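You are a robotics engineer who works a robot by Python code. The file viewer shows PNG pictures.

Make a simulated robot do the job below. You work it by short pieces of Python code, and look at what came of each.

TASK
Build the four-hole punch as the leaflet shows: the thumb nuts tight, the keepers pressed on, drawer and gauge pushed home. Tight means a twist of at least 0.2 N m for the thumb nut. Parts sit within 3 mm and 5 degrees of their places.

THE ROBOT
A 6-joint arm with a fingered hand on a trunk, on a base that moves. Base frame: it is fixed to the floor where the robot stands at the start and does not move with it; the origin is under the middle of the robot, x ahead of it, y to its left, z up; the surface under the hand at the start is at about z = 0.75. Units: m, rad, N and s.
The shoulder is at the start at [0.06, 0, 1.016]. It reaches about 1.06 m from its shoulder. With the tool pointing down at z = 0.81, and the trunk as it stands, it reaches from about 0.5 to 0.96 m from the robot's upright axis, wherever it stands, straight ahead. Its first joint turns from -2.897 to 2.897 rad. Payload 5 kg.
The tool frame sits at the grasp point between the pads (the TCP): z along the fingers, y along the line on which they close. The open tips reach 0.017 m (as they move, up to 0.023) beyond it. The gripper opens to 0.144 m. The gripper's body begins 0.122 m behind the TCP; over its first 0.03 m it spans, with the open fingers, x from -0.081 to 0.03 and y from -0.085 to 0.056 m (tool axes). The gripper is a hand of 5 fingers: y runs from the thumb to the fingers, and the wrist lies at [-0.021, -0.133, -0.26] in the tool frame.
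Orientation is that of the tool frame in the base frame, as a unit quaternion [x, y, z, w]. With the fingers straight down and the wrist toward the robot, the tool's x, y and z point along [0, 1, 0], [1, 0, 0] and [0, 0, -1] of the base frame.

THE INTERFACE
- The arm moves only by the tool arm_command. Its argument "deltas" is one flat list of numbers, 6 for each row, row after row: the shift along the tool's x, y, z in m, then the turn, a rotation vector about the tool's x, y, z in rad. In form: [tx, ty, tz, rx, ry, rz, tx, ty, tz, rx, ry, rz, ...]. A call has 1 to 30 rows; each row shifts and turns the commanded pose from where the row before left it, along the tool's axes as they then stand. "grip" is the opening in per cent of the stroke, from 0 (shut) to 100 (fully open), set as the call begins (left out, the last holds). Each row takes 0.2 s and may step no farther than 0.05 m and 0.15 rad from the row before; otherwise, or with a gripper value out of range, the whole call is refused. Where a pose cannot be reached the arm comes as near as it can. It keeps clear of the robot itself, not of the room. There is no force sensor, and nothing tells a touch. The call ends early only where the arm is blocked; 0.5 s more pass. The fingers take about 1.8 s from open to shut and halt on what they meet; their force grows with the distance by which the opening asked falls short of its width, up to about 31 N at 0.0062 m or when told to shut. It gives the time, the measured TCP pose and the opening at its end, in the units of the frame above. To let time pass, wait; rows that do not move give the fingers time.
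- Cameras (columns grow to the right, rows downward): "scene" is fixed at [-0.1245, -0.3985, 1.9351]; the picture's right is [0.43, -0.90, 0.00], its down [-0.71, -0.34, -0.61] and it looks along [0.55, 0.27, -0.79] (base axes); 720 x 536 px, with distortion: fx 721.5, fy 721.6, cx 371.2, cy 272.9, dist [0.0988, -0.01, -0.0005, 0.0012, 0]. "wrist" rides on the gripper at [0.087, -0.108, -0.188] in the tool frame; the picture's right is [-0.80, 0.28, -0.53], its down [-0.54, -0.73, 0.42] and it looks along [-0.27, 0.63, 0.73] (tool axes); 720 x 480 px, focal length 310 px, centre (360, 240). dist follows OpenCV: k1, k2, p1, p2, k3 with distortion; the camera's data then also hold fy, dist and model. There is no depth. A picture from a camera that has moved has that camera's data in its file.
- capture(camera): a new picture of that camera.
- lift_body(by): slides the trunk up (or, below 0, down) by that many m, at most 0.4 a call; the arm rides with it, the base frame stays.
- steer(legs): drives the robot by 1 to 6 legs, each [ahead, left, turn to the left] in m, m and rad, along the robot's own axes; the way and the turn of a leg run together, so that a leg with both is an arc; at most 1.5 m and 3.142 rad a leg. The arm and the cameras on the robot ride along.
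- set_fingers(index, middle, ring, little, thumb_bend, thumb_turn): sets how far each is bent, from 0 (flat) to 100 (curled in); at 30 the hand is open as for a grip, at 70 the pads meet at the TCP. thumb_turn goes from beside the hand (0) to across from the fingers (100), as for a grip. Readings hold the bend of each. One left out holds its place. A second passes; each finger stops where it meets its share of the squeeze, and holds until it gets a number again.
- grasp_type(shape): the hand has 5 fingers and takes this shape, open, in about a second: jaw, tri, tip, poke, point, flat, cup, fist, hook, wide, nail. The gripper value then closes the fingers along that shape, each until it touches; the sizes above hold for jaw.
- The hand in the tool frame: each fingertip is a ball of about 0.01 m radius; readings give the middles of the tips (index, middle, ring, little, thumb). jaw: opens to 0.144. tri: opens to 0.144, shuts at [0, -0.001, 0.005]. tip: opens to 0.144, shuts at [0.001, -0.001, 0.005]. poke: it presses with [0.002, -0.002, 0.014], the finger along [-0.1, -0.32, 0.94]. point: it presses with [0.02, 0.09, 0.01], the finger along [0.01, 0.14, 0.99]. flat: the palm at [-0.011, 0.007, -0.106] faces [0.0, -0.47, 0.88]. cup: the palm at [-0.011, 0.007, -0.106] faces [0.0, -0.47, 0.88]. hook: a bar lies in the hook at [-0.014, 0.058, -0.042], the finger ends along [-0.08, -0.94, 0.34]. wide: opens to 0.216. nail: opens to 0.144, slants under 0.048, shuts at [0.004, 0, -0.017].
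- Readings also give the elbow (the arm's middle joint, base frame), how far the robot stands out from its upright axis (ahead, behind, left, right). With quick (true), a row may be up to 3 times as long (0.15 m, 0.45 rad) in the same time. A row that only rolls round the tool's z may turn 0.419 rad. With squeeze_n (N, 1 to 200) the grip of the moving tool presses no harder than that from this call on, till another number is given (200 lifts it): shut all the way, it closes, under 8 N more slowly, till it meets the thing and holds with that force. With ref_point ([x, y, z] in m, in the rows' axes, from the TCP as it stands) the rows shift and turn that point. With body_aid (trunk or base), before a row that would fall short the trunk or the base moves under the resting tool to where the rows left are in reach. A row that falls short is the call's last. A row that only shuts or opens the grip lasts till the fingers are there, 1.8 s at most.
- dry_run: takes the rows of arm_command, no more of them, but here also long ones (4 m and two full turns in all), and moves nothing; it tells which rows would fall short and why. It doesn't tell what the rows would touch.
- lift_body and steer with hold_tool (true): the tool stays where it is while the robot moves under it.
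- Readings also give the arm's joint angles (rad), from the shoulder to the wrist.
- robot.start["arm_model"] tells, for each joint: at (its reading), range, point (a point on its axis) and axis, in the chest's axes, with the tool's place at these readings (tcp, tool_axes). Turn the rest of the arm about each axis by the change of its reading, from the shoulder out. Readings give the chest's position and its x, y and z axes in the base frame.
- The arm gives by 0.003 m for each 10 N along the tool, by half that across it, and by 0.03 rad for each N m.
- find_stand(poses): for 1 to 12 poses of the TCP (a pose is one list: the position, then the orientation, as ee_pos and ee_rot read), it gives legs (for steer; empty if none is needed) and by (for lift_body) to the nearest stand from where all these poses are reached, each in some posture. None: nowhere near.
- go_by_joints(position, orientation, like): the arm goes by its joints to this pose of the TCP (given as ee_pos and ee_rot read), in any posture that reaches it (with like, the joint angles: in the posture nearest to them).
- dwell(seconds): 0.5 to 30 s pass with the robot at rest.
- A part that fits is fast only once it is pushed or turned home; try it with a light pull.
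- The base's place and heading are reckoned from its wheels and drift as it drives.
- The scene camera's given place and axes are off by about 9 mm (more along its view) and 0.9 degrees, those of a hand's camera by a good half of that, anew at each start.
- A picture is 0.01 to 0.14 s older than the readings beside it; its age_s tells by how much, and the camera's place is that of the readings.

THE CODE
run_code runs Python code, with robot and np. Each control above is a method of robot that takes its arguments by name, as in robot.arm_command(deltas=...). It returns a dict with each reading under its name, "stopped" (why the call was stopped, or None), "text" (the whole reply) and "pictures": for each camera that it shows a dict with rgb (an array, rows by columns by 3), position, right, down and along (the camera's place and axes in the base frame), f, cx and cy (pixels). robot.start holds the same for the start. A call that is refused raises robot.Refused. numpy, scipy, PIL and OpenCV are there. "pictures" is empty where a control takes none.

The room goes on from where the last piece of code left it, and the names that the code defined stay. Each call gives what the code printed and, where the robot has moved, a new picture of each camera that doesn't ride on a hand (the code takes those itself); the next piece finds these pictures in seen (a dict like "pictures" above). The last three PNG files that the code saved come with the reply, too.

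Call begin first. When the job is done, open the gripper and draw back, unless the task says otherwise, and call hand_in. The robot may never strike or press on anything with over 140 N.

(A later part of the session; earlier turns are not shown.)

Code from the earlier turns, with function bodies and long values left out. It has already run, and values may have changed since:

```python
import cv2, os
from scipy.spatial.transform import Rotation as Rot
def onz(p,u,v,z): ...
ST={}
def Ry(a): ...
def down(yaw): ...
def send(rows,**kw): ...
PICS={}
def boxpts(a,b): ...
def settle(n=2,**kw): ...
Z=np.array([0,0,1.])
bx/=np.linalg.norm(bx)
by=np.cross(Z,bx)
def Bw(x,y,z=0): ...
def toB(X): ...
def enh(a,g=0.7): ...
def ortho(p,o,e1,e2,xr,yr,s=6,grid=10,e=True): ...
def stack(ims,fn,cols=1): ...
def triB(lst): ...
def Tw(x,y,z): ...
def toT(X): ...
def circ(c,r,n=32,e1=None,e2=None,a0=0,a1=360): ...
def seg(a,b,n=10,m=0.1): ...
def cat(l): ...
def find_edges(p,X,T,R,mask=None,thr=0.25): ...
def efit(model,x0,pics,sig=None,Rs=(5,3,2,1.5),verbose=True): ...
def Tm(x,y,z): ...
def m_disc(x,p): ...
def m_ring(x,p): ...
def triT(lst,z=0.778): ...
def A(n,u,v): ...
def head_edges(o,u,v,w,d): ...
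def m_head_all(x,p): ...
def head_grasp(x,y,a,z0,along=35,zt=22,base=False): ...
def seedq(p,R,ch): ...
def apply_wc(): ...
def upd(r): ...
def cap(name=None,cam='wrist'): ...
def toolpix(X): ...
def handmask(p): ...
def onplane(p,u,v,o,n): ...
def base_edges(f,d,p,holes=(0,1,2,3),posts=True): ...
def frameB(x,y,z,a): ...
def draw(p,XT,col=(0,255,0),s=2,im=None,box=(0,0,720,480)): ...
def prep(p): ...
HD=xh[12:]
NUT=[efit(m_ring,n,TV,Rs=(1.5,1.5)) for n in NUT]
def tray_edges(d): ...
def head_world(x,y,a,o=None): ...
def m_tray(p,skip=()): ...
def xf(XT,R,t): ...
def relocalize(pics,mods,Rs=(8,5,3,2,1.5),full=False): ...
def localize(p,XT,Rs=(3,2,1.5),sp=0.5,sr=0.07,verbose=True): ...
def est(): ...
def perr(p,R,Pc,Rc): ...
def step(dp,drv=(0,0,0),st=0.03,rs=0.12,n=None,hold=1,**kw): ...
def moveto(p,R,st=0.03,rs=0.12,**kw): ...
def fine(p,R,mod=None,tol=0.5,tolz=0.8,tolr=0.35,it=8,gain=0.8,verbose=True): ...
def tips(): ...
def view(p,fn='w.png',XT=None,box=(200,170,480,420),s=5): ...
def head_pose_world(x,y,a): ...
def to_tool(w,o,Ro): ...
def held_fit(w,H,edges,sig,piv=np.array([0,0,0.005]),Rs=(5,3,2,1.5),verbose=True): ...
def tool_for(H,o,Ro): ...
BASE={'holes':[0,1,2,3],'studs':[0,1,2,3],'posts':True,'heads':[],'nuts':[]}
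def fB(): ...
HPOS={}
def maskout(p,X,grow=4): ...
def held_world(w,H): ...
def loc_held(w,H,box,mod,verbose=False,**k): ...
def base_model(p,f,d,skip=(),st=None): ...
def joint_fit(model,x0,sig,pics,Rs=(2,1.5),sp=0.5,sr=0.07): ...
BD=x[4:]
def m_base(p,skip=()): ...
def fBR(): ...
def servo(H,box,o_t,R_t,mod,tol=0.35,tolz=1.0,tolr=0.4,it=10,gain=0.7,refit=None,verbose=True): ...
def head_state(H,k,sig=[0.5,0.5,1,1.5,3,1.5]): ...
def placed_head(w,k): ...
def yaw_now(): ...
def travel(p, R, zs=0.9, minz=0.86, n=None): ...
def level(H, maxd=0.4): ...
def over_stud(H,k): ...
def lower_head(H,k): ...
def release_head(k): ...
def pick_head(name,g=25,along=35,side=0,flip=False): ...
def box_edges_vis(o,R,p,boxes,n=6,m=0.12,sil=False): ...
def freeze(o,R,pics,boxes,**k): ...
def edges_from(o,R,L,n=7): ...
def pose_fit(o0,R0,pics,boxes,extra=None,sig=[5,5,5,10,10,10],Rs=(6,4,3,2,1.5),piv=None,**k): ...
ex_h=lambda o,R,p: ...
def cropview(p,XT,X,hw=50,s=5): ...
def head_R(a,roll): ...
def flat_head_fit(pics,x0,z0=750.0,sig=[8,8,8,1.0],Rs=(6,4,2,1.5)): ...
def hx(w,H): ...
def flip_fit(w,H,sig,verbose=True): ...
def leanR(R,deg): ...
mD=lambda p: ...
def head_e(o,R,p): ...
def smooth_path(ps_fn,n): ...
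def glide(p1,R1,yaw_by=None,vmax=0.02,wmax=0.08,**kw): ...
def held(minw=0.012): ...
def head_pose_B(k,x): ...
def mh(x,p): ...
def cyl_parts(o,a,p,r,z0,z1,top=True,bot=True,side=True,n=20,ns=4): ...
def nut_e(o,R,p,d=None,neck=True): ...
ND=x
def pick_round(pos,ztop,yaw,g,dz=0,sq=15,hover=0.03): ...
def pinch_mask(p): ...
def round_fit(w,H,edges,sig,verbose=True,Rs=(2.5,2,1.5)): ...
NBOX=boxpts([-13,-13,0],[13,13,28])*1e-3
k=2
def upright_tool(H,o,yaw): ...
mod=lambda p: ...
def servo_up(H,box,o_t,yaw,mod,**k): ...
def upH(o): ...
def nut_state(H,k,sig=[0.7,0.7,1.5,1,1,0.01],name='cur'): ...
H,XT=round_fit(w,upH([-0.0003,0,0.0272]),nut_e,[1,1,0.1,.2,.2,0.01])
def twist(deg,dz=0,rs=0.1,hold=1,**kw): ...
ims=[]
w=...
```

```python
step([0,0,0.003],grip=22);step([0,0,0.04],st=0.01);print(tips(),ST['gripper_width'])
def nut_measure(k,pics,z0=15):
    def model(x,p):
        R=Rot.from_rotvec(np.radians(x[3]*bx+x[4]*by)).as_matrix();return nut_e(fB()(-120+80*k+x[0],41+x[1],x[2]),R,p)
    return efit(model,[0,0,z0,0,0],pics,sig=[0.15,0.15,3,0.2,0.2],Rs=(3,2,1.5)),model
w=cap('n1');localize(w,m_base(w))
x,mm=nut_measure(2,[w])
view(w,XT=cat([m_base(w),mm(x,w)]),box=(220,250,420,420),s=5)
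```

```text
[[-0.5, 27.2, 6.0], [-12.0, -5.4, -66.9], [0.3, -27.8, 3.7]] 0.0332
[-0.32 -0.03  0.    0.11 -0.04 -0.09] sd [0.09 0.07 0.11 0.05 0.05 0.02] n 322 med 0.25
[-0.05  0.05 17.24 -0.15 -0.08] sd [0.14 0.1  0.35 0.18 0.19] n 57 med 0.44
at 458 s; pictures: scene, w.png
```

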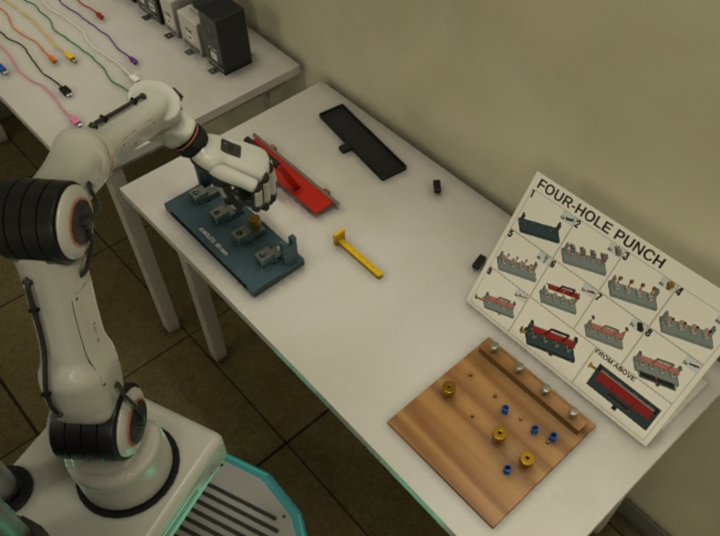

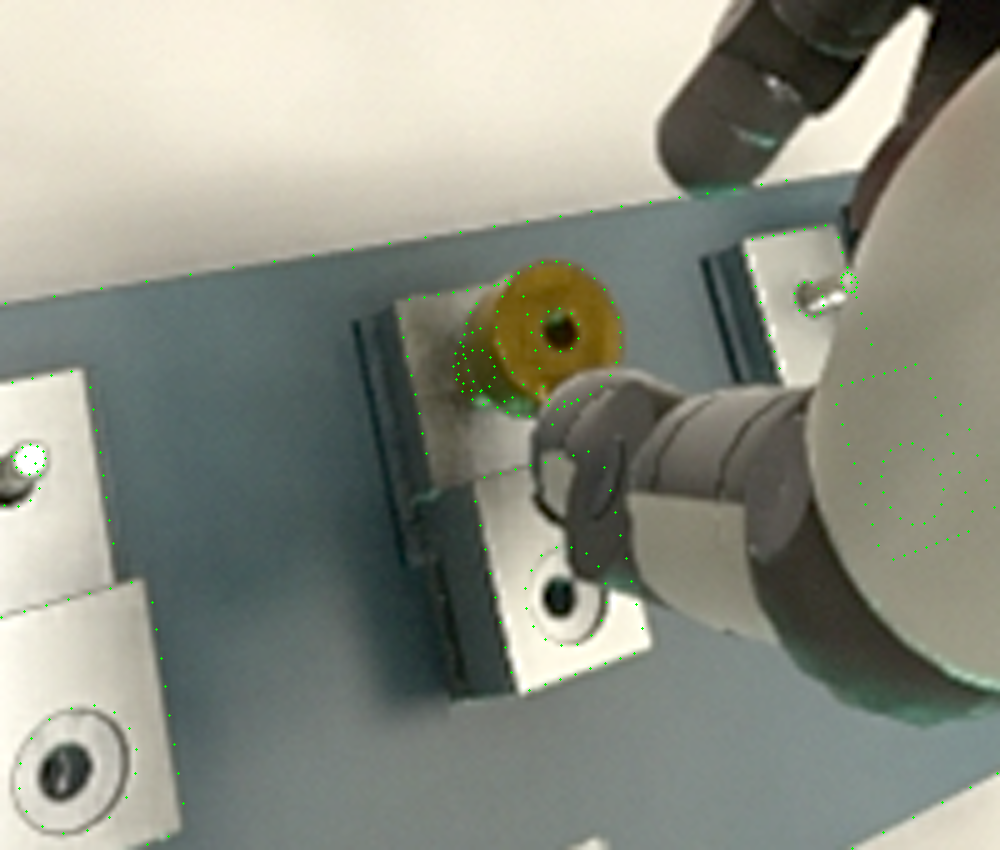

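```python
NPOS={2:17.0}
def m_base(p,skip=()):
    L=base_model(p,fB(),BD,skip)+[head_edges(*HPOS[k],HD) for k in BASE['heads'] if k not in skip]
    return cat(L)
def occlude(p):
    for k,z in NPOS.items(): maskout(p,fB()(-120+80*k,41,z)+boxpts([-12,-12,-4],[12,12,28])*1e-3,2)
def tcpB(mask=True):
    w=cap('cur');m0=w['mask'];occlude(w);localize(w,m_base(w),verbose=False);w['mask']=m0;d=w['Pt']-fB()(0,0,0)
    return np.array([d@bx,d@by,d[2]])*1e3
step([0,0,0.02],grip=16)
R=down(69)
glide(fB()(-40-21.5,12,70),R,vmax=0.03,wmax=0.1);print(ST['gripper_width'],tips())
def touch(x,y,R):
    moveto(fB()(x,y,50),R,st=0.01);fine(fB()(x,y,48),R,m_base,tol=1.5,tolz=0.5,it=4);z0=tcpB()[2]
    for i in range(8):
        step([0,0,-0.001]);z=tcpB()[2];print('%.1f/%.1f'%(z0-i-1,z),end='  ')
        if z-(z0-i-1)>2: break
    print(tips());step([0,0,0.015])
touch(-40-21.5,14,R)
touch(-40+21,14,R)
```

```text
0.0253 [[1.8, 21.4, 4.4], [-12.4, -4.8, -65.3], [0.1, -21.3, 4.5]]
fine 3 err [-0.64 -0.07 -0.77] [ 0.16  0.27 -0.16] vis-est [ 0.1 -0.9 -0.8] t 470.0
46.2/46.1  45.2/45.1  44.2/45.5  43.2/45.4  [[1.8, 21.4, 4.4], [-12.4, -4.8, -65.3], [-0.2, -23.3, 4.1]]
fine 3 err [-0.72 -0.31  0.51] [-0.11 -0.32 -0.18] vis-est [-0.8 -1.2 -0.5] t 475.8
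47.5/47.5  46.5/46.3  45.5/45.5  44.5/45.7  43.5/45.4  42.5/45.4  [[-0.5, 19.9, 5.5], [-12.0, -5.1, -66.9], [-0.2, -23.3, 4.1]]
at 481 s; pictures: scene
```

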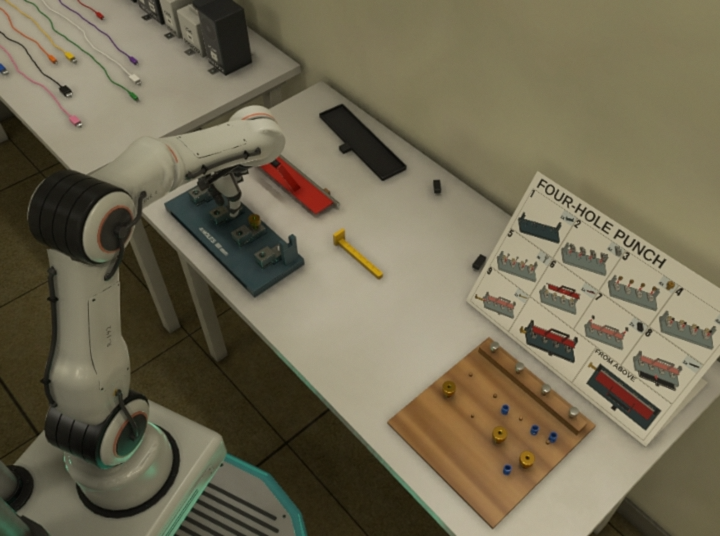

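```python
def nut_z(k,w,z0):
    m0=w['mask'];w['mask']=pinch_mask(w)
    model=lambda x,p:cat(cyl_parts(fB()(-120+80*k+x[0],41+x[1],x[2]),Z,p,ND[0],ND[1],ND[2],n=32)+[circ(fB()(-120+80*k+x[0],41+x[1],x[2]+ND[2]),ND[4]*1e-3,10)])
    x=efit(model,[0,0,z0],[w],sig=[0.05,0.05,3],Rs=(3,2,1.5),verbose=False);w['mask']=m0;return x[2],model(x,w)
def nstat(k,tag=''):
    t=tcpB();w=PICS['cur'];z,XT=nut_z(k,w,NPOS[k]);t=t-[-120+80*k,41,0]
    ft=np.array(ST['fingertips'])*1e3
    print(tag,'yaw %.0f tcp'%yaw_now(),np.round(t,1),'nut z %.2f'%z,'w %.1f'%(ST['gripper_width']*1e3),'idx',ft[0].round(1),'th',ft[4].round(1))
    return z,view(w,XT=XT,box=(290,255,410,365),s=4),t
def m_occ(p): occlude(p);return m_base(p)
k=2;settle(1,grip=23)
step([0,0,0.015]);glide(fB()(40,41,70),down(60));moveto(fB()(40,41,51),down(60),st=0.008)
fine(fB()(40,41,51),down(60),m_occ,tol=0.6,tolz=0.5)
ims=[nstat(k,'open')[1]]
settle(1,grip=0,squeeze_n=15);settle(1);ims.append(nstat(k,'shut')[1])
for i in range(4):
    twist(-30,rs=0.09);z,im,t=nstat(k);ims.append(im)
    if np.linalg.norm(t[:2])>3: break
stack(ims,'w.png',3)
```

```text
fine 1 err [-0.54 -0.19  0.3 ] [-0.26 -0.17  0.06] vis-est [-0.6 -0.4 -0.9] t 485.1
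open yaw 60 tcp [ 0.4 -0.5 51.3] nut z 17.09 w 31.8 idx [ 0.4 26.1  5. ] th [ -0.5 -28.3   4.2]
shut yaw 60 tcp [ 0.6 -0.2 51.4] nut z 16.95 w 20.4 idx [ 0.8 19.9  5.1] th [  0.1 -19.4   3.8]
 yaw 30 tcp [ 0.5 -0.7 51.8] nut z 16.91 w 19.6 idx [ 1.  19.4  4.5] th [ -0.5 -19.2   3.7]
 yaw 0 tcp [ 0.8 -0.4 52.6] nut z 16.12 w 19.6 idx [ 1.3 19.7  5. ] th [ -0.2 -19.2   5.1]
 yaw -30 tcp [ 0.1 -1.  53.2] nut z 16.45 w 19.2 idx [ 1.7 18.9  4.4] th [  0.1 -19.3   3.2]
 yaw -60 tcp [-0.5 -1.1 54. ] nut z 16.88 w 19.2 idx [ 1.7 18.9  4.4] th [  0.5 -18.4   3. ]
at 494 s; pictures: scene, w.png
```

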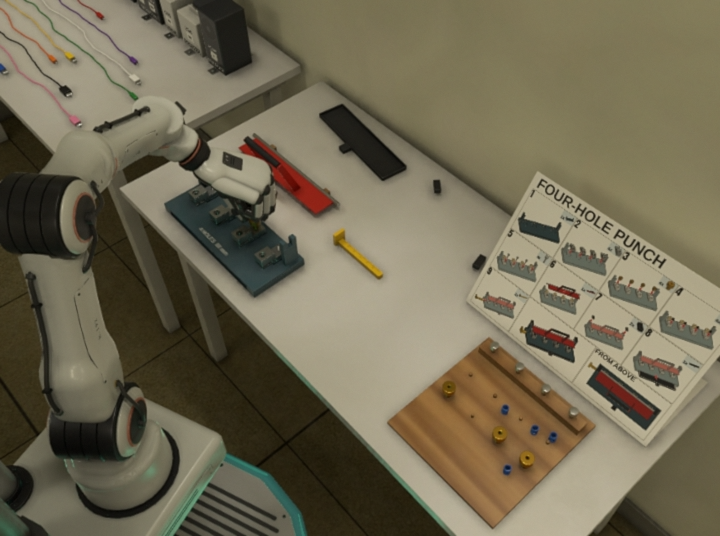

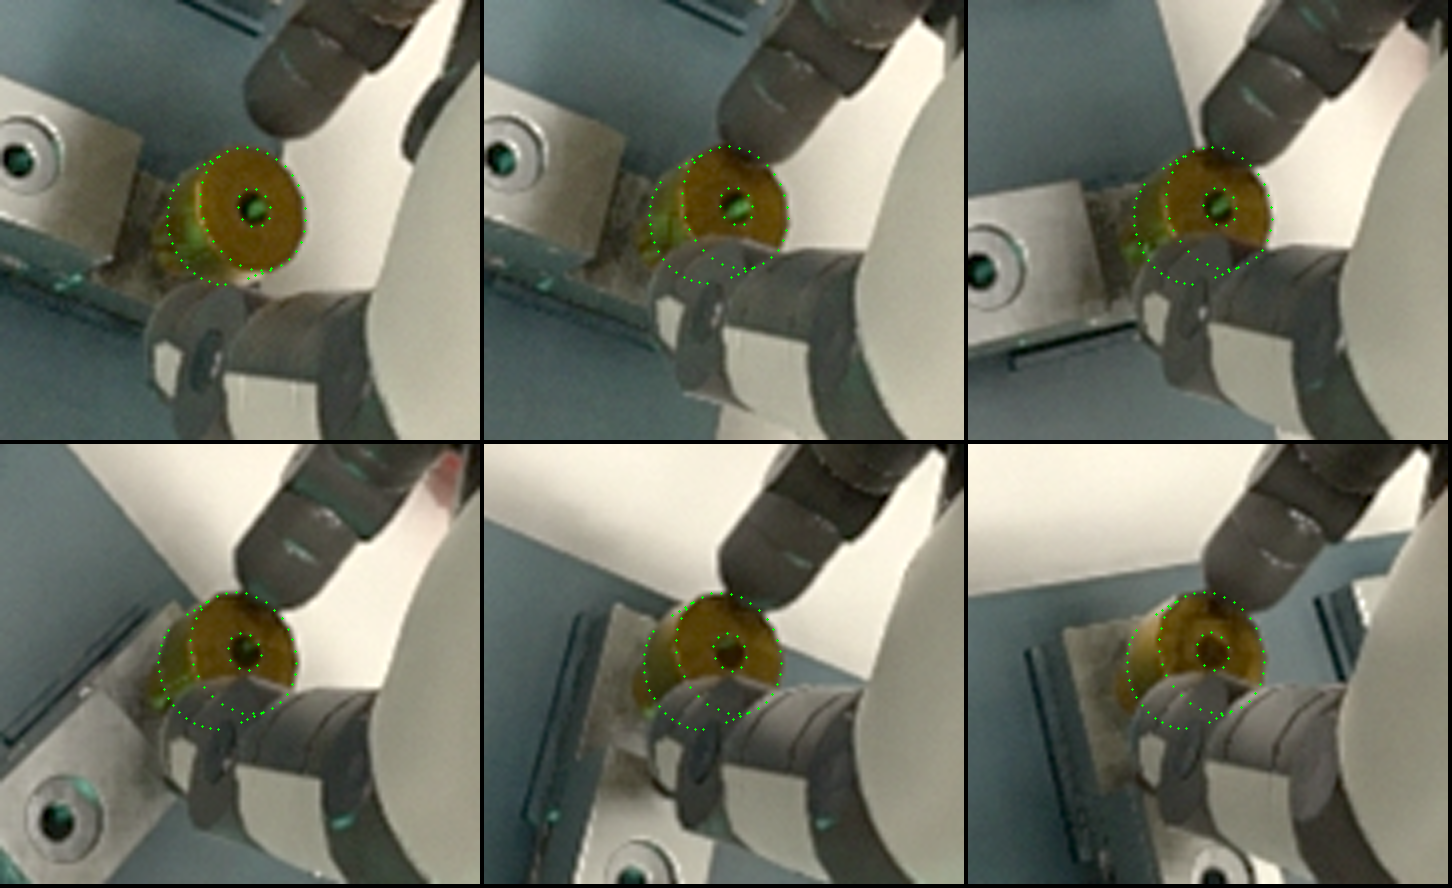

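```python
def stroke(k,y0,y1,zt=47.0,sq=15,seg_=45,g=22,show=None,lim=3.0,rs=0.12):
    c=lambda z:fB()(-120+80*k,41,z)
    settle(1,grip=g)
    dy=y0-((yaw_now()+210)%360-210)
    if abs(dy)>1:
        t=tcpB();twist(0,dz=max(zt+2-t[2],0),hold=0);twist(dy,rs=0.2,hold=0)
    fine(c(zt),down(y0),m_occ,tol=0.6,tolz=0.4,tolr=0.6,it=6,verbose=False)
    z,im,t=nstat(k,'open');NPOS[k]=z;ims=[im]
    settle(1,grip=0,squeeze_n=sq)
    n=int(np.ceil(abs(y1-y0)/seg_))
    for i in range(n):
        twist((y1-y0)/n,rs=rs);z,im,t=nstat(k,'    ');ims.append(im)
        ft=np.array(ST['fingertips'])*1e3
        if np.linalg.norm(t[:2])>lim or abs(ft[4,0])>4 or abs(ft[0,0])>4.5 or ST['gripper_width']<0.012: print('  resist');break
    if show: stack(ims,show,3)
    return ims
for i in range(3): stroke(2,80,-100,show='w.png')
```

```text
open yaw 80 tcp [-0.2 -0.1 46.6] nut z 16.73 w 32.8 idx [ 0.4 25.6  5.8] th [  0.3 -27.9   4.6]
     yaw 35 tcp [ 0.3 -0.2 46.1] nut z 16.21 w 18.0 idx [ 1.3 19.5  5.6] th [ -1.1 -20.3   4.2]
     yaw -10 tcp [ 0.2 -0.4 46.1] nut z 16.22 w 18.1 idx [ 1.3 19.5  5.6] th [  0.6 -20.5   4.3]
     yaw -55 tcp [-0.  -0.5 46.7] nut z 16.32 w 18.1 idx [ 0.2 19.5  5.8] th [  0.6 -20.5   4.3]
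     yaw -100 tcp [ 0.1 -0.5 47.1] nut z 16.59 w 17.8 idx [ 0.2 19.5  5.8] th [  0.6 -18.7   3.8]
open yaw 80 tcp [ 0.4  0.3 46.9] nut z 16.30 w 33.2 idx [-0.5 25.9  6.3] th [  0.5 -27.    3.5]
     yaw 35 tcp [ 0.4 -0.4 46.5] nut z 15.87 w 19.8 idx [ 1.1 18.9  5.6] th [ -1.3 -19.9   4.5]
     yaw -10 tcp [ 0.2 -0.9 46.8] nut z 15.92 w 19.7 idx [ 1.1 18.9  5.6] th [ -0.4 -18.9   3.9]
     yaw -55 tcp [ 0.3 -1.1 47.6] nut z 15.08 w 19.3 idx [ 1.1 18.9  5.6] th [  1.5 -18.6   4.6]
     yaw -100 tcp [ 0.6 -1.2 47.2] nut z 16.02 w 19.1 idx [ 1.1 18.9  5.6] th [  0.1 -20.4   3.7]
open yaw 80 tcp [ 0.2 -0.5 46.8] nut z 15.77 w 31.2 idx [ 0.3 27.   6.7] th [ -0.5 -27.2   3.5]
     yaw 35 tcp [ 0.1 -0.4 46.7] nut z 15.40 w 18.1 idx [ 1.1 19.1  6.1] th [ -0.2 -20.    4.3]
     yaw -10 tcp [ 0.  -0.6 47. ] nut z 15.16 w 17.8 idx [ 1.1 19.1  6.1] th [ -0.2 -20.    4.3]
     yaw -55 tcp [-0.  -0.6 47.5] nut z 14.60 w 17.7 idx [ 1.1 19.1  6.1] th [ -0.2 -20.    4.3]
     yaw -100 tcp [ 1.  -1.2 47. ] nut z 15.46 w 17.7 idx [ 1.6 18.6  6.5] th [  0.5 -20.4   3.9]
at 542 s; pictures: scene, w.png
```

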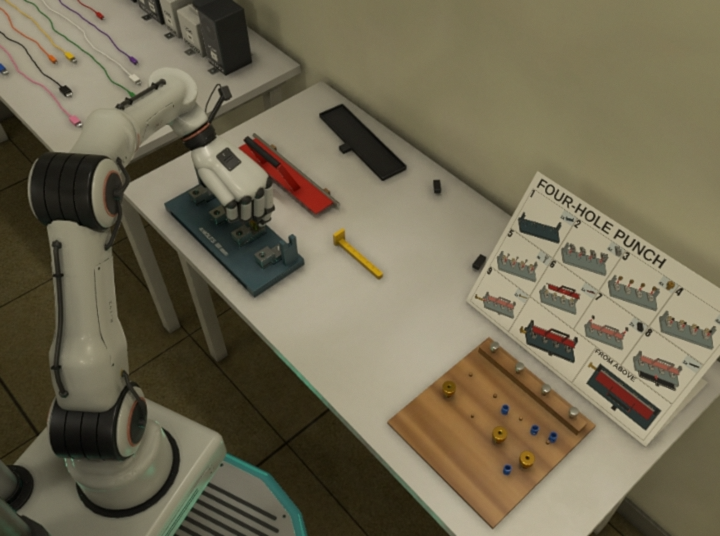

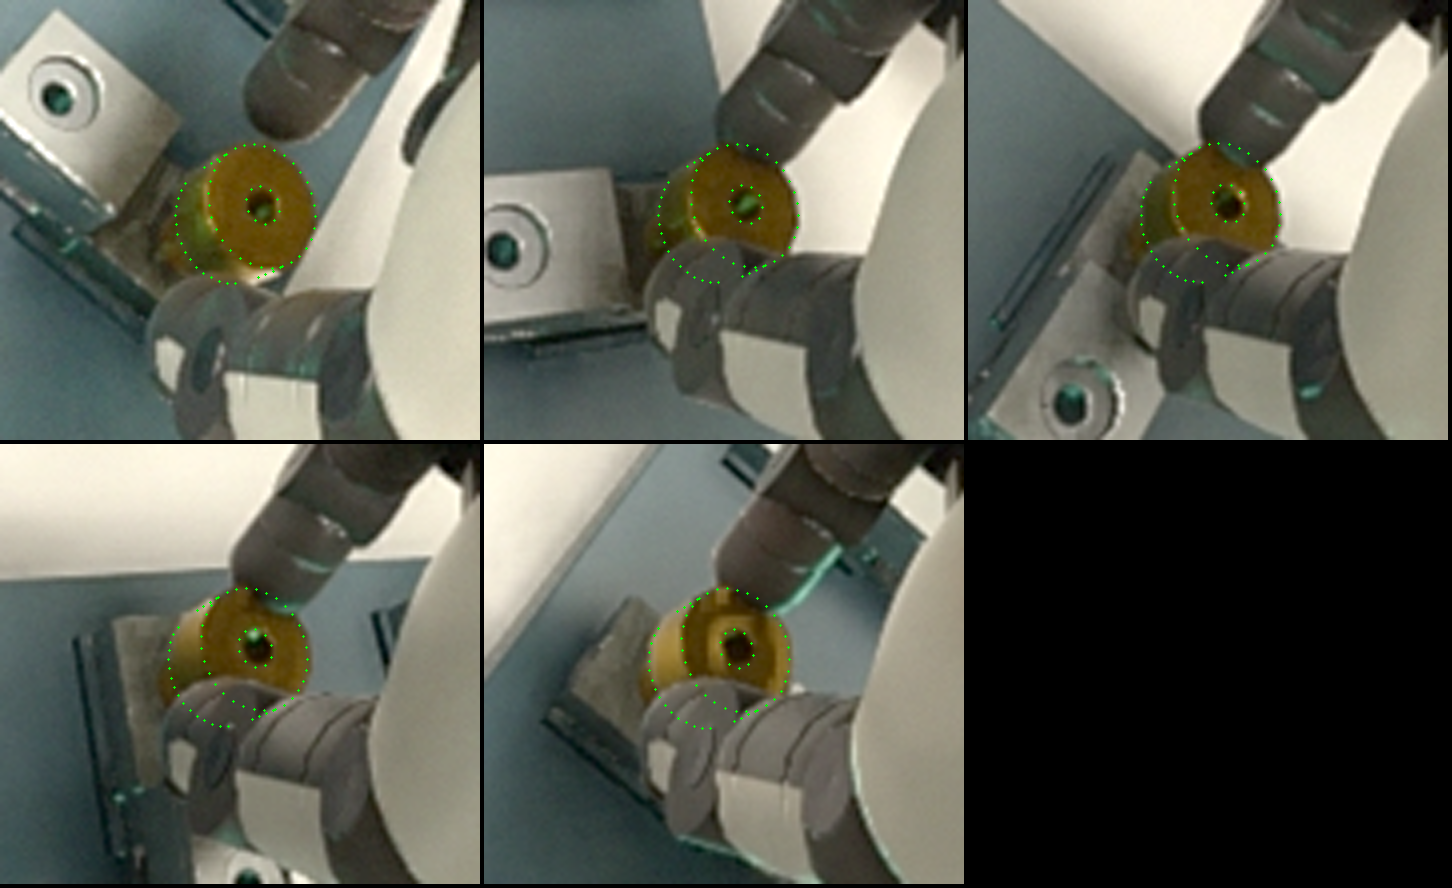

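```python
for i in range(6):
    ims=stroke(2,80,-100,show='w.png',seg_=30 if NPOS[2]<13.8 else 60)
    if yaw_now()>-95: break
```

```text
open yaw 80 tcp [ 0.2 -0.5 47.6] nut z 15.31 w 31.3 idx [ 0.1 27.4  6.1] th [ -0.2 -27.8   4.4]
     yaw 20 tcp [-0.2 -0.2 46.9] nut z 14.58 w 16.4 idx [ 1.1 17.7  6.7] th [  0.2 -19.4   4.1]
     yaw -40 tcp [-0.1 -0.2 47.4] nut z 14.76 w 15.9 idx [ 1.1 17.7  6.7] th [  0.2 -19.4   4.1]
     yaw -100 tcp [ 0.4 -0.3 47. ] nut z 15.00 w 15.8 idx [ 0.9 18.3  6.2] th [  0.2 -19.4   4.1]
open yaw 80 tcp [-0.5 -0.1 46.7] nut z 14.94 w 33.2 idx [-0.3 25.8  5.3] th [  0.1 -26.7   4.3]
     yaw 20 tcp [ 0.4  0.5 46.3] nut z 14.23 w 19.5 idx [ 1.3 17.6  4.4] th [  1.4 -19.5   3.5]
     yaw -40 tcp [ 0.1 -0.3 46.9] nut z 14.39 w 19.1 idx [ 0.8 19.2  5.5] th [  0.8 -20.1   4.4]
     yaw -100 tcp [ 0.2 -0.7 47. ] nut z 14.67 w 19.2 idx [ 0.8 19.2  5.5] th [  1.4 -19.    3.8]
open yaw 80 tcp [-0.1  0.3 47. ] nut z 14.32 w 30.4 idx [ 0.3 26.4  5.3] th [  0.  -26.7   4.1]
     yaw 20 tcp [ 0.6  0.7 47.2] nut z 13.63 w 14.4 idx [ 0.7 17.9  7. ] th [  1.  -20.2   3.6]
     yaw -40 tcp [ 0.8 -0.  47.6] nut z 13.11 w 14.1 idx [ 0.7 17.9  7. ] th [  1.  -20.2   3.6]
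     yaw -100 tcp [ 0.9 -0.5 47.6] nut z 14.21 w 14.0 idx [ 0.7 17.9  7. ] th [  0.6 -20.1   4.2]
open yaw 80 tcp [ 0.2 -0.5 46.7] nut z 13.91 w 32.1 idx [ 0.1 26.9  5.7] th [ -0.6 -26.9   3.9]
     yaw 20 tcp [-0.3  0.2 46.2] nut z 12.96 w 17.8 idx [ 1.1 18.1  5.7] th [ -0.5 -19.5   3.7]
     yaw -40 tcp [ 0.1 -0.1 47.2] nut z 13.40 w 17.9 idx [ 1.1 18.1  5.7] th [ -0.5 -19.5   3.7]
     yaw -100 tcp [ 0.6 -0.1 47. ] nut z 13.75 w 17.8 idx [ 1.1 18.1  5.7] th [ -0.7 -19.9   3.4]
open yaw 80 tcp [ 0.1 -0.6 47.1] nut z 13.41 w 34.8 idx [-0.1 26.8  4.6] th [ -0.3 -26.9   4.4]
     yaw 20 tcp [-1.3 -1.7 48.9] nut z 12.67 w 21.8 idx [ 1.2 19.1  5.3] th [  2.1 -17.5   3.1]
     yaw -40 tcp [-0.9  0.1 49.6] nut z 13.41 w 22.0 idx [ 0.9 18.2  4.7] th [  0.9 -19.4   4.6]
     yaw -100 tcp [ 0.8 -0.2 50.2] nut z 13.71 w 17.6 idx [ 0.7 17.8  5. ] th [ -1.  -19.5   3.9]
open yaw 80 tcp [-0.3  0.  47. ] nut z 13.28 w 32.3 idx [ 0.4 26.1  6.5] th [ -0.3 -26.9   3.4]
     yaw 50 tcp [-1.2  1.  52. ] nut z 12.10 w 19.7 idx [2.2 9.5 3.2] th [  1.9 -13.4   0.4]
     yaw 20 tcp [-2.6  1.2 52.6] nut z 11.91 w 16.2 idx [2.8 9.6 2.3] th [ -3.2 -13.7   0.3]
     yaw -10 tcp [-2.4  2.4 52.6] nut z 12.23 w 16.2 idx [2.8 9.6 2.3] th [ -4.  -12.1   1. ]
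  resist
at 634 s; pictures: scene, w.png
```

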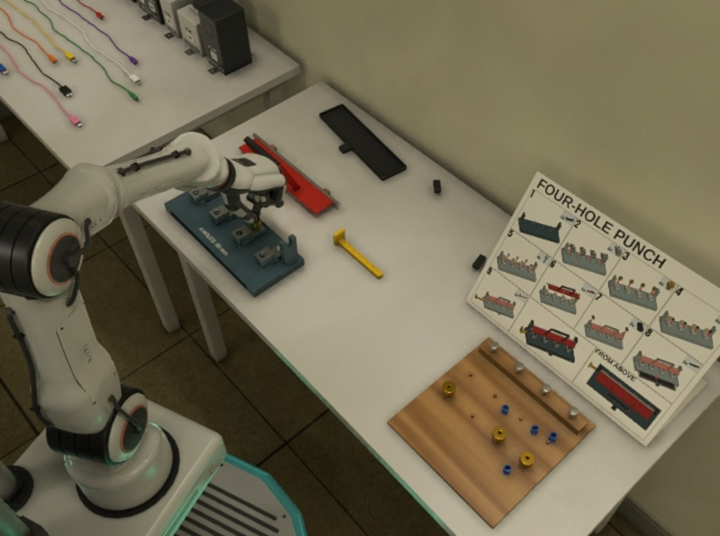

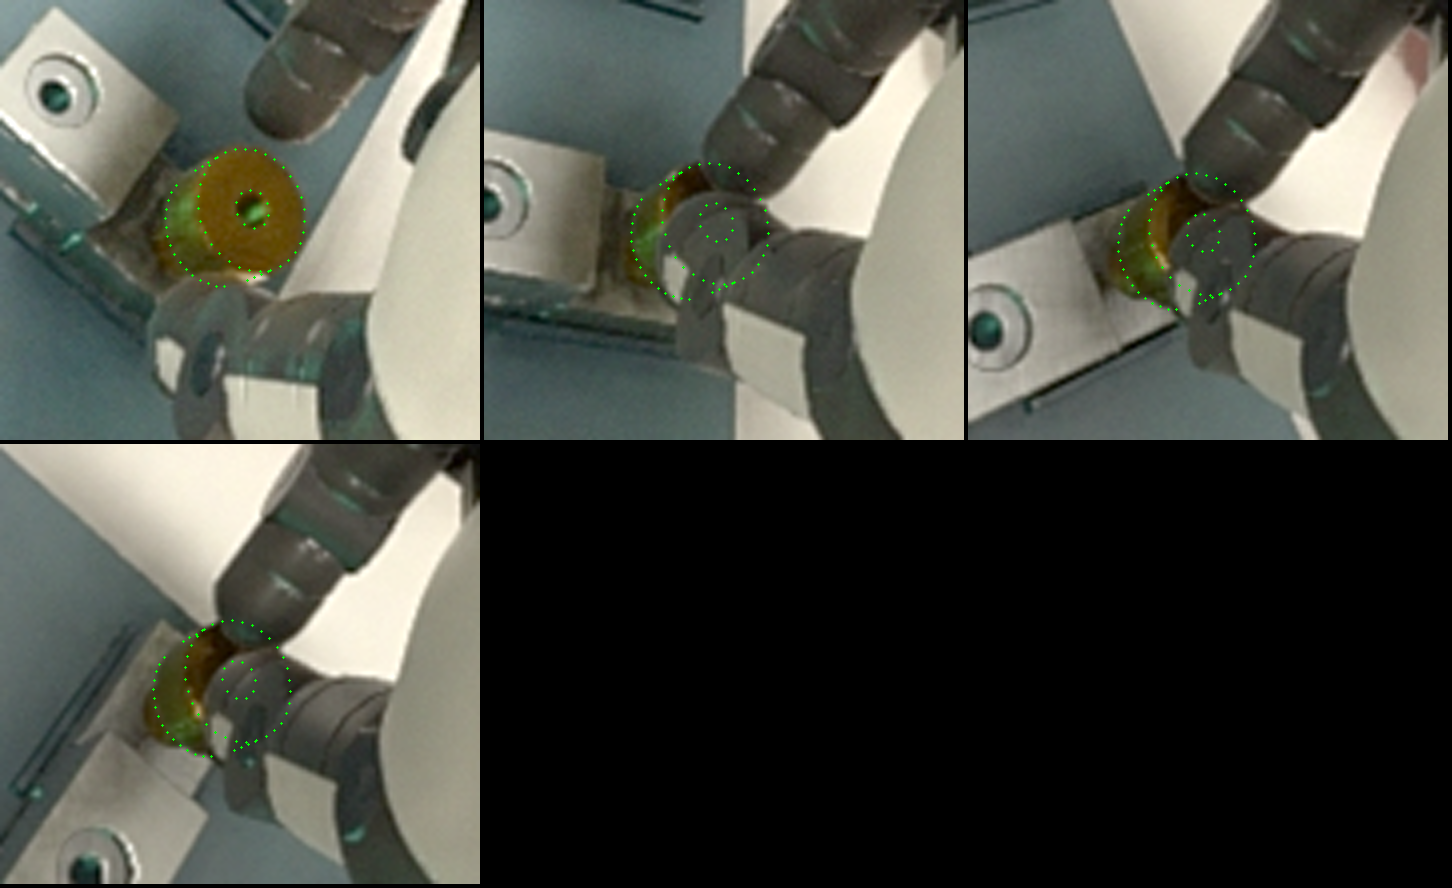

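```python
step([0,0,0.008]);settle(1,grip=22)
def deep_stroke(k,y0,y1,zt=39.5,sq=200,n=5,g=22,show='w.png'):
    c=lambda z:fB()(-120+80*k,41,z)
    settle(1,grip=g)
    dy=y0-((yaw_now()+210)%360-210)
    if abs(dy)>48: 
        t=tcpB();twist(0,dz=max(50-t[2],0),hold=0)
    if abs(dy)>1: twist(dy,rs=0.2,hold=0)
    if tcpB()[2]>zt+4: fine(c(49),down(y0),m_occ,tol=1,it=3,verbose=False)
    fine(c(zt),down(y0),m_occ,tol=0.6,tolz=0.6,tolr=0.6,it=6,verbose=False)
    z,im,t=nstat(k,'open');NPOS[k]=z;ims=[im];ws=[PICS['cur']]
    settle(1,grip=0,squeeze_n=sq);settle(1);ims.append(nstat(k,'shut')[1]);ws.append(PICS['cur'])
    for i in range(n):
        twist((y1-y0)/n,rs=0.06);z,im,t=nstat(k,'    ');ims.append(im);ws.append(PICS['cur'])
        ft=np.array(ST['fingertips'])*1e3
        if np.linalg.norm(t[:2])>4 or abs(ft[4,0])>8 or abs(ft[0,0])>8 or ST['gripper_width']<0.010: print('  resist');break
    settle(1,grip=g);z,im,t=nstat(k,'open');ims.append(im);ws.append(PICS['cur'])
    if show: stack(ims,show,4)
    return ws
ws=deep_stroke(2,92,48)
```

```text
open yaw 92 tcp [ 0.   0.4 39.7] nut z 13.39 w 32.2 idx [ 0.  26.3  6. ] th [  0.2 -27.2   4.1]
shut yaw 92 tcp [-0.1 -0.1 39.7] nut z 13.45 w 15.2 idx [ 1.5 17.6  7.1] th [ -1.1 -21.1   3.4]
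     yaw 84 tcp [-0.1 -0.9 39.6] nut z 13.44 w 14.5 idx [ 1.2 16.4  6. ] th [ -3.5 -20.4   3.1]
     yaw 75 tcp [-0.3 -0.9 39.5] nut z 13.26 w 14.5 idx [ 1.2 16.4  6. ] th [ -3.5 -20.4   3.1]
     yaw 66 tcp [-0.5 -0.1 39.5] nut z 13.29 w 15.3 idx [ 4.1 17.   6. ] th [ -3.5 -20.4   3.1]
     yaw 58 tcp [-0.4  0.  39.3] nut z 12.94 w 15.0 idx [ 0.9 17.1  6.1] th [  2.1 -18.8   3.9]
     yaw 49 tcp [-0.5 -0.3 39.4] nut z 12.82 w 14.5 idx [ 0.9 17.1  6.1] th [  2.1 -18.8   3.9]
open yaw 48 tcp [ 0.6 -0.4 39. ] nut z 13.08 w 33.8 idx [ 0.  26.4  6.4] th [  0.  -27.3   3.9]
at 651 s; pictures: scene, w.png
```

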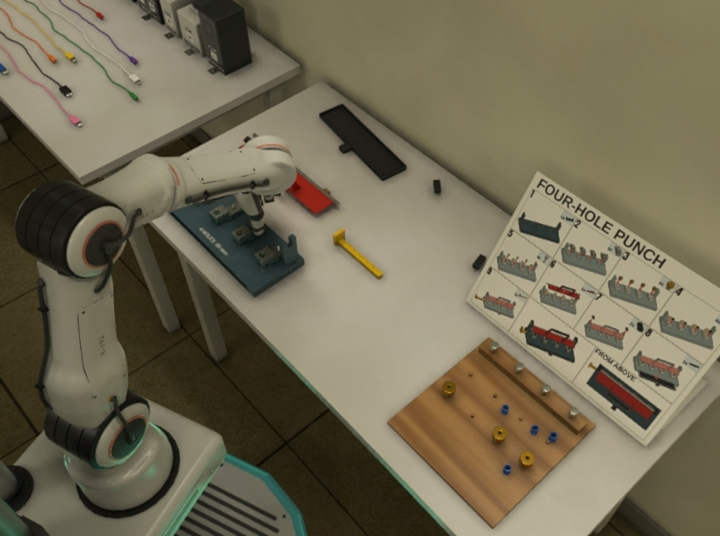

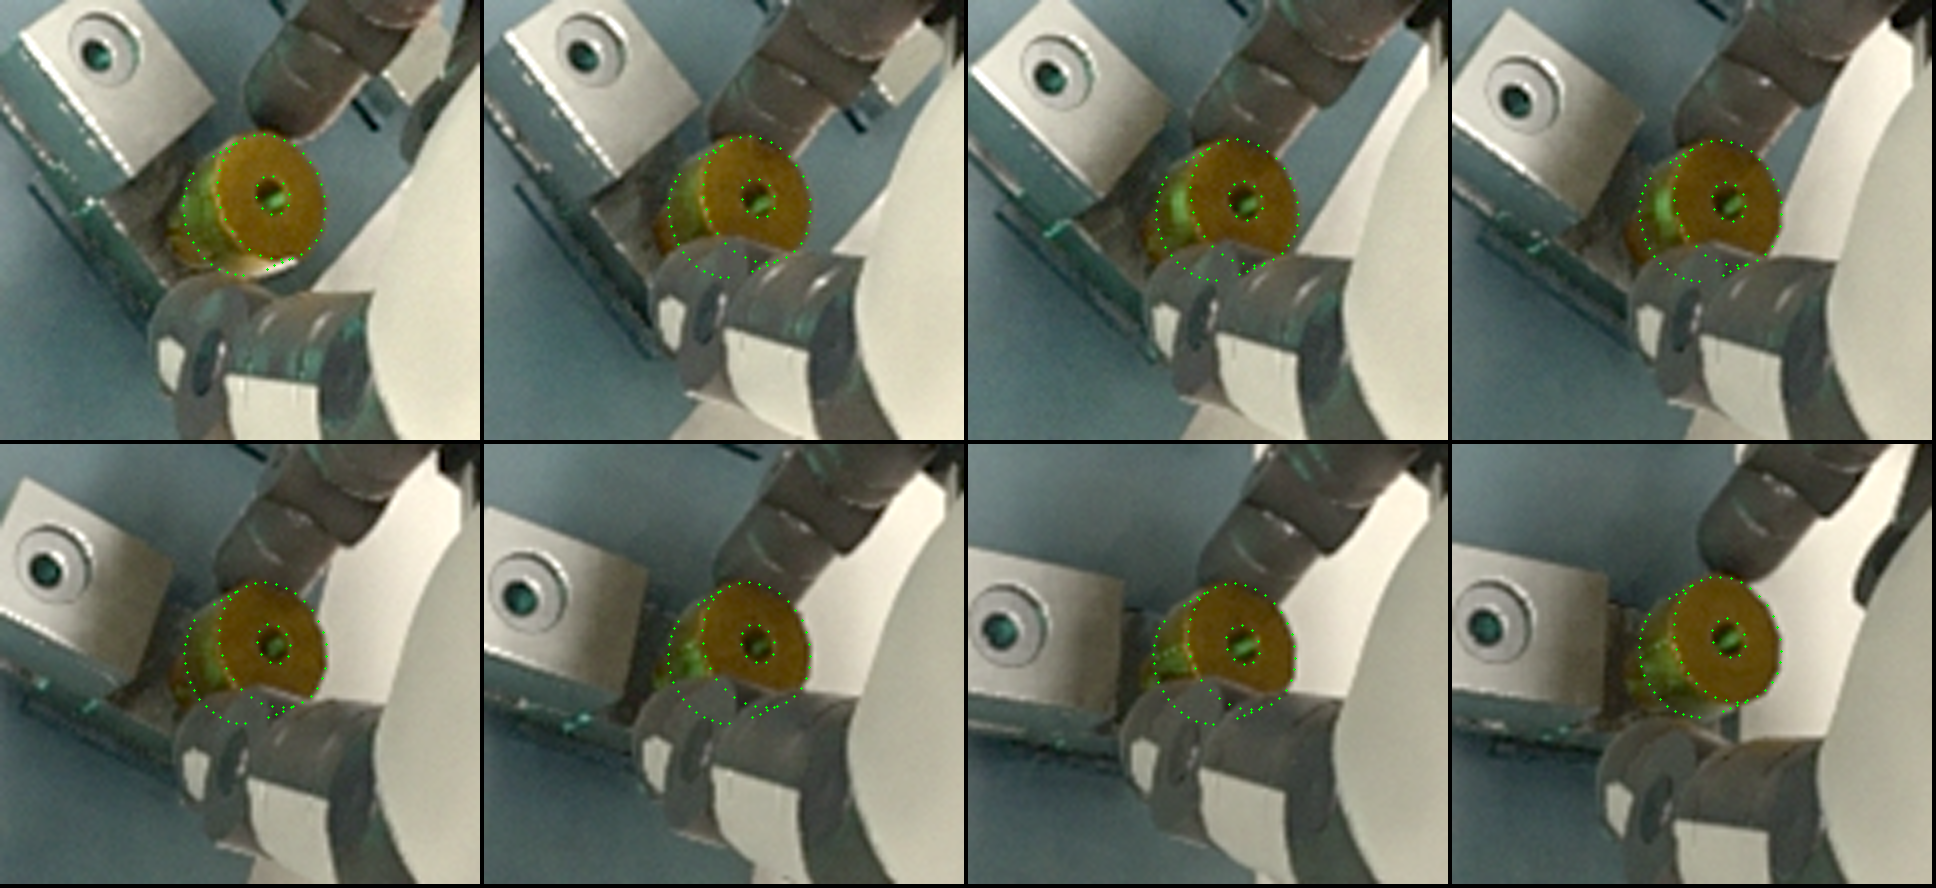

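```python
def outline(p,c,r=11.8,mask=None,n=144):
    X,T=circ(c,r*1e-3,n);tgt,nr,wt=find_edges(p,X,T,1.8,mask=mask)
    Y=np.array([onz(p,u,v,c[2]) for u,v in tgt])-c;return np.arctan2(Y[:,1],Y[:,0]),np.linalg.norm(Y[:,:2],axis=1)*1e3,wt
def harm(a,r,w,N):
    A_=np.c_[np.ones_like(a),np.cos(a),np.sin(a),np.cos(2*a),np.sin(2*a),np.cos(N*a),np.sin(N*a)];ww=w.copy()
    for _ in range(4):
        c=np.linalg.lstsq(A_*ww[:,None],r*ww,rcond=None)[0];e=r-A_@c;ww=w/np.sqrt(1+(e/0.2)**2)
    return np.hypot(c[-2],c[-1]),np.degrees(np.arctan2(c[-1],c[-2]))/N
for n in('t1','t2','t3','t6'):
  for j in(1,2):
    a,r,wt=outline(PICS[n],Tm(*NUT[j][:3]));print(n,j,[(N,round(harm(a,r,wt,N)[0],2),round(harm(a,r,wt,N)[1],1)) for N in(10,12,14,16,18,20,24)])
stack([enh(cv2.resize(PICS['t3']['rgb'][270:340,20:90],None,fx=10,fy=10,interpolation=cv2.INTER_CUBIC)),enh(cv2.resize(PICS['t6']['rgb'][378:448,112:182],None,fx=10,fy=10,interpolation=cv2.INTER_CUBIC))],'a.png',2)
```

```text
t1 1 [(10, np.float64(0.02), np.float64(-0.8)), (12, np.float64(0.13), np.float64(8.9)), (14, np.float64(0.04), np.float64(9.9)), (16, np.float64(0.02), np.float64(-2.5)), (18, np.float64(0.03), np.float64(8.0)), (20, np.float64(0.03), np.float64(1.2)), (24, np.float64(0.01), np.float64(6.7))]
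t1 2 [(10, np.float64(0.01), np.float64(-12.2)), (12, np.float64(0.14), np.float64(8.6)), (14, np.float64(0.03), np.float64(10.9)), (16, np.float64(0.04), np.float64(-0.8)), (18, np.float64(0.04), np.float64(7.8)), (20, np.float64(0.01), np.float64(-5.9)), (24, np.float64(0.01), np.float64(7.4))]
t2 1 [(10, np.float64(0.01), np.float64(-13.0)), (12, np.float64(0.17), np.float64(8.3)), (14, np.float64(0.01), np.float64(-7.8)), (16, np.float64(0.03), np.float64(-10.0)), (18, np.float64(0.01), np.float64(0.8)), (20, np.float64(0.04), np.float64(-3.4)), (24, np.float64(0.01), np.float64(2.5))]
t2 2 [(10, np.float64(0.01), np.float64(-15.4)), (12, np.float64(0.17), np.float64(8.0)), (14, np.float64(0.04), np.float64(8.2)), (16, np.float64(0.01), np.float64(-9.3)), (18, np.float64(0.02), np.float64(-7.0)), (20, np.float64(0.02), np.float64(2.4)), (24, np.float64(0.04), np.float64(-7.1))]
t3 1 [(10, np.float64(0.02), np.float64(-4.9)), (12, np.float64(0.17), np.float64(8.9)), (14, np.float64(0.01), np.float64(-10.2)), (16, np.float64(0.02), np.float64(-11.2)), (18, np.float64(0.02), np.float64(-3.7)), (20, np.float64(0.01), np.float64(-6.9)), (24, np.float64(0.04), np.float64(-6.7))]
t3 2 [(10, np.float64(0.01), np.float64(16.9)), (12, np.float64(0.14), np.float64(8.4)), (14, np.float64(0.04), np.float64(5.9)), (16, np.float64(0.03), np.float64(-4.8)), (18, np.float64(0.03), np.float64(1.3)), (20, np.float64(0.02), np.float64(-8.1)), (24, np.float64(0.01), np.float64(-6.0))]
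t6 1 [(10, np.float64(0.03), np.float64(5.2)), (12, np.float64(0.13), np.float64(8.8)), (14, np.float64(0.01), np.float64(-4.3)), (16, np.float64(0.02), np.float64(-0.4)), (18, np.float64(0.04), np.float64(-3.5)), (20, np.float64(0.04), np.float64(-8.6)), (24, np.float64(0.03), np.float64(-5.3))]
t6 2 [(10, np.float64(0.02), np.float64(0.7)), (12, np.float64(0.08), np.float64(11.0)), (14, np.float64(0.04), np.float64(-6.0)), (16, np.float64(0.05), np.float64(-9.6)), (18, np.float64(0.03), np.float64(-0.5)), (20, np.float64(0.01), np.float64(-8.4)), (24, np.float64(0.02), np.float64(6.0))]
at 651 s; pictures: a.png
```

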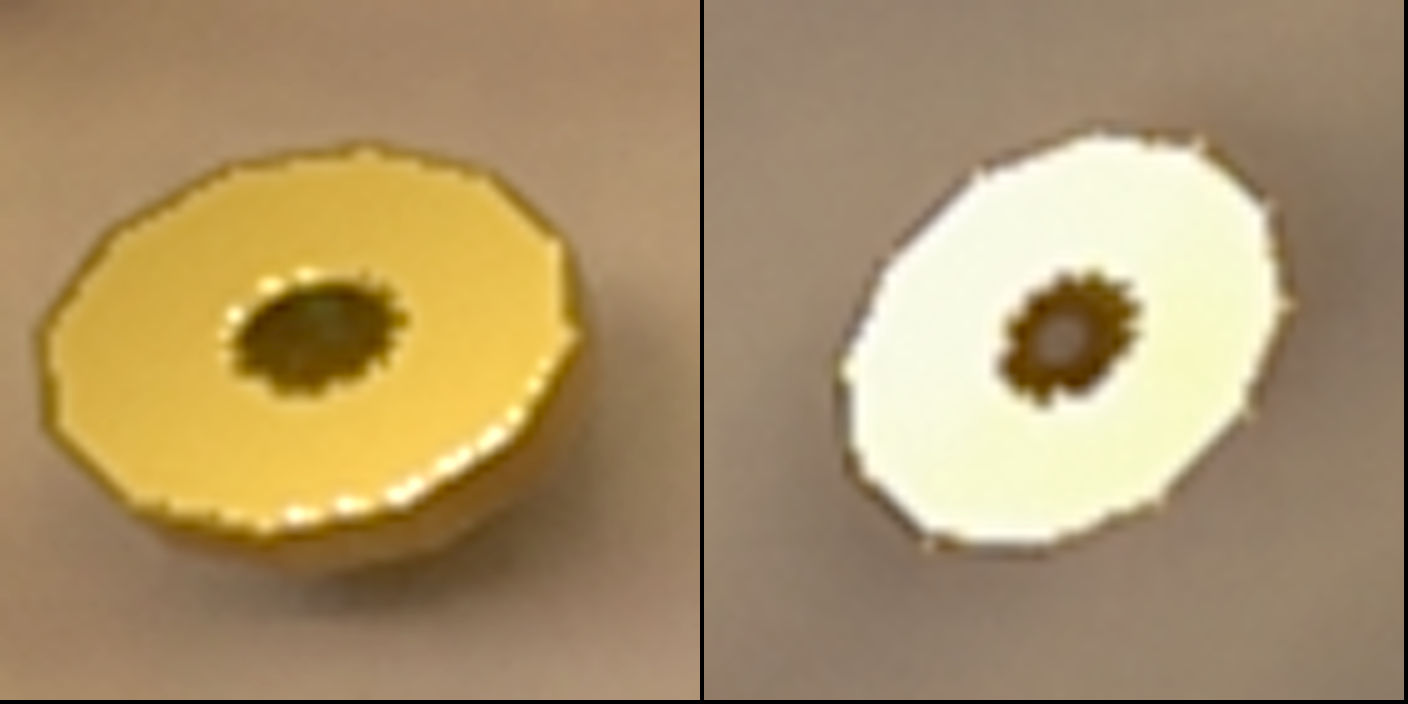

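```python
def nut_angle(w,k,z):
    c=fB()(-120+80*k,41,z+ND[2]);a,r,wt=outline(w,c,mask=pinch_mask(w))
    v=w['position']-c;av=np.arctan2(v[1],v[0]);far=np.cos(a-av)<0.15
    wt=wt*far
    A_=np.c_[np.ones_like(a),np.cos(a),np.sin(a),np.cos(12*a),np.sin(12*a)];ww=wt.copy()
    for _ in range(4):
        cc=np.linalg.lstsq(A_*ww[:,None],r*ww,rcond=None)[0];e=r-A_@cc;ww=wt/np.sqrt(1+(e/0.15)**2)
    return (np.degrees(np.arctan2(cc[-1],cc[-2]))/12)%30,np.hypot(cc[-2],cc[-1])
for w in ws:
    R=w['Rt'];print('yaw %.1f'%np.degrees(np.arctan2(R[1,1],R[0,1])),'nut ang %.1f amp %.2f'%nut_angle(w,2,13.2),w['st']['bend'])
```

```text
yaw 92.0 nut ang 25.7 amp 0.14 [60.0, 93.0, 95.0, 96.0, 61.0, 100.0]
yaw 92.4 nut ang 27.8 amp 0.12 [65.0, 100.0, 100.0, 100.0, 64.0, 100.0]
yaw 83.7 nut ang 27.5 amp 0.07 [65.0, 100.0, 100.0, 100.0, 64.0, 100.0]
yaw 75.0 nut ang 22.3 amp 0.08 [65.0, 100.0, 100.0, 100.0, 64.0, 100.0]
yaw 66.0 nut ang 13.2 amp 0.08 [66.0, 100.0, 100.0, 100.0, 64.0, 100.0]
yaw 57.8 nut ang 26.5 amp 0.13 [65.0, 100.0, 100.0, 100.0, 64.0, 100.0]
yaw 48.9 nut ang 20.1 amp 0.09 [65.0, 100.0, 100.0, 100.0, 64.0, 100.0]
yaw 48.2 nut ang 18.4 amp 0.13 [60.0, 93.0, 95.0, 96.0, 60.0, 100.0]
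at 651 s; pictures: none, as the robot has not moved
```

```python
def nstat(k,tag=''):
    t=tcpB();w=PICS['cur'];z,XT=nut_z(k,w,NPOS[k]);t=t-[-120+80*k,41,0]
    ft=np.array(ST['fingertips'])*1e3;an,am=nut_angle(w,k,z);R=w['Rt'];yw=np.degrees(np.arctan2(R[1,1],R[0,1]))
    w['ang']=an;w['yaw']=yw;w['z']=z
    print(tag,'yaw %.1f tcp'%yw,np.round(t,1),'nut z %.2f ang %.1f (%.2f)'%(z,an,am),'w %.1f'%(ST['gripper_width']*1e3),'idx',ft[0].round(1),'th',ft[4].round(1))
    return z,view(w,XT=XT,box=(290,255,410,365),s=3),t
for i in range(2): ws=deep_stroke(2,86,46,n=5)
```

```text
open yaw 85.9 tcp [ 0.3 -0.3 39.9] nut z 13.46 ang 19.8 (0.10) w 33.8 idx [ 0.  26.4  6.4] th [  0.  -27.3   3.9]
shut yaw 85.9 tcp [-0.2 -0.9 39.9] nut z 13.31 ang 17.5 (0.12) w 16.2 idx [ 1.1 17.8  6.1] th [ -0.5 -21.4   3.7]
     yaw 78.1 tcp [ 0.1 -2.5 39.5] nut z 13.29 ang 16.0 (0.09) w 15.7 idx [ 2.4 15.8  5.8] th [ -2.1 -22.    3.6]
     yaw 70.4 tcp [-0.6 -4.6 38.7] nut z 13.22 ang 20.4 (0.09) w 15.1 idx [ 3.4 14.9  4.8] th [  4.4 -18.5   4. ]
  resist
open yaw 70.0 tcp [-0.1  0.5 39. ] nut z 13.27 ang 20.6 (0.17) w 33.1 idx [ 0.  26.2  4.2] th [  0.  -27.5   4.2]
open yaw 85.9 tcp [-0.4  0.3 39.9] nut z 13.42 ang 20.2 (0.15) w 31.9 idx [ 0.  26.2  4.2] th [ -0.2 -26.9   4.4]
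shut yaw 86.0 tcp [-0.2  0.6 39.6] nut z 13.28 ang 19.3 (0.10) w 19.8 idx [ 1.9 17.8  5. ] th [ -1.2 -20.4   3.8]
     yaw 78.2 tcp [-0.1 -0.1 39.4] nut z 13.30 ang 22.2 (0.01) w 19.6 idx [ 3.1 18.6  4.6] th [ -3.3 -19.8   4.1]
     yaw 70.3 tcp [-0.1  1.1 39.7] nut z 13.08 ang 18.8 (0.14) w 18.6 idx [ 5.6 16.8  5.6] th [ -1.9 -19.8   3.9]
     yaw 63.0 tcp [-2.2 -9.3 39.6] nut z 13.42 ang 0.0 (0.00) w 13.7 idx [ 2.1 12.7  4.4] th [  7.3 -12.8   2. ]
  resist
open yaw 62.1 tcp [ 0.1 -0.7 39.2] nut z 13.34 ang 16.4 (0.14) w 33.3 idx [ 0.1 26.2  6.2] th [  0.2 -28.2   4.1]
at 669 s; pictures: scene, w.png
```

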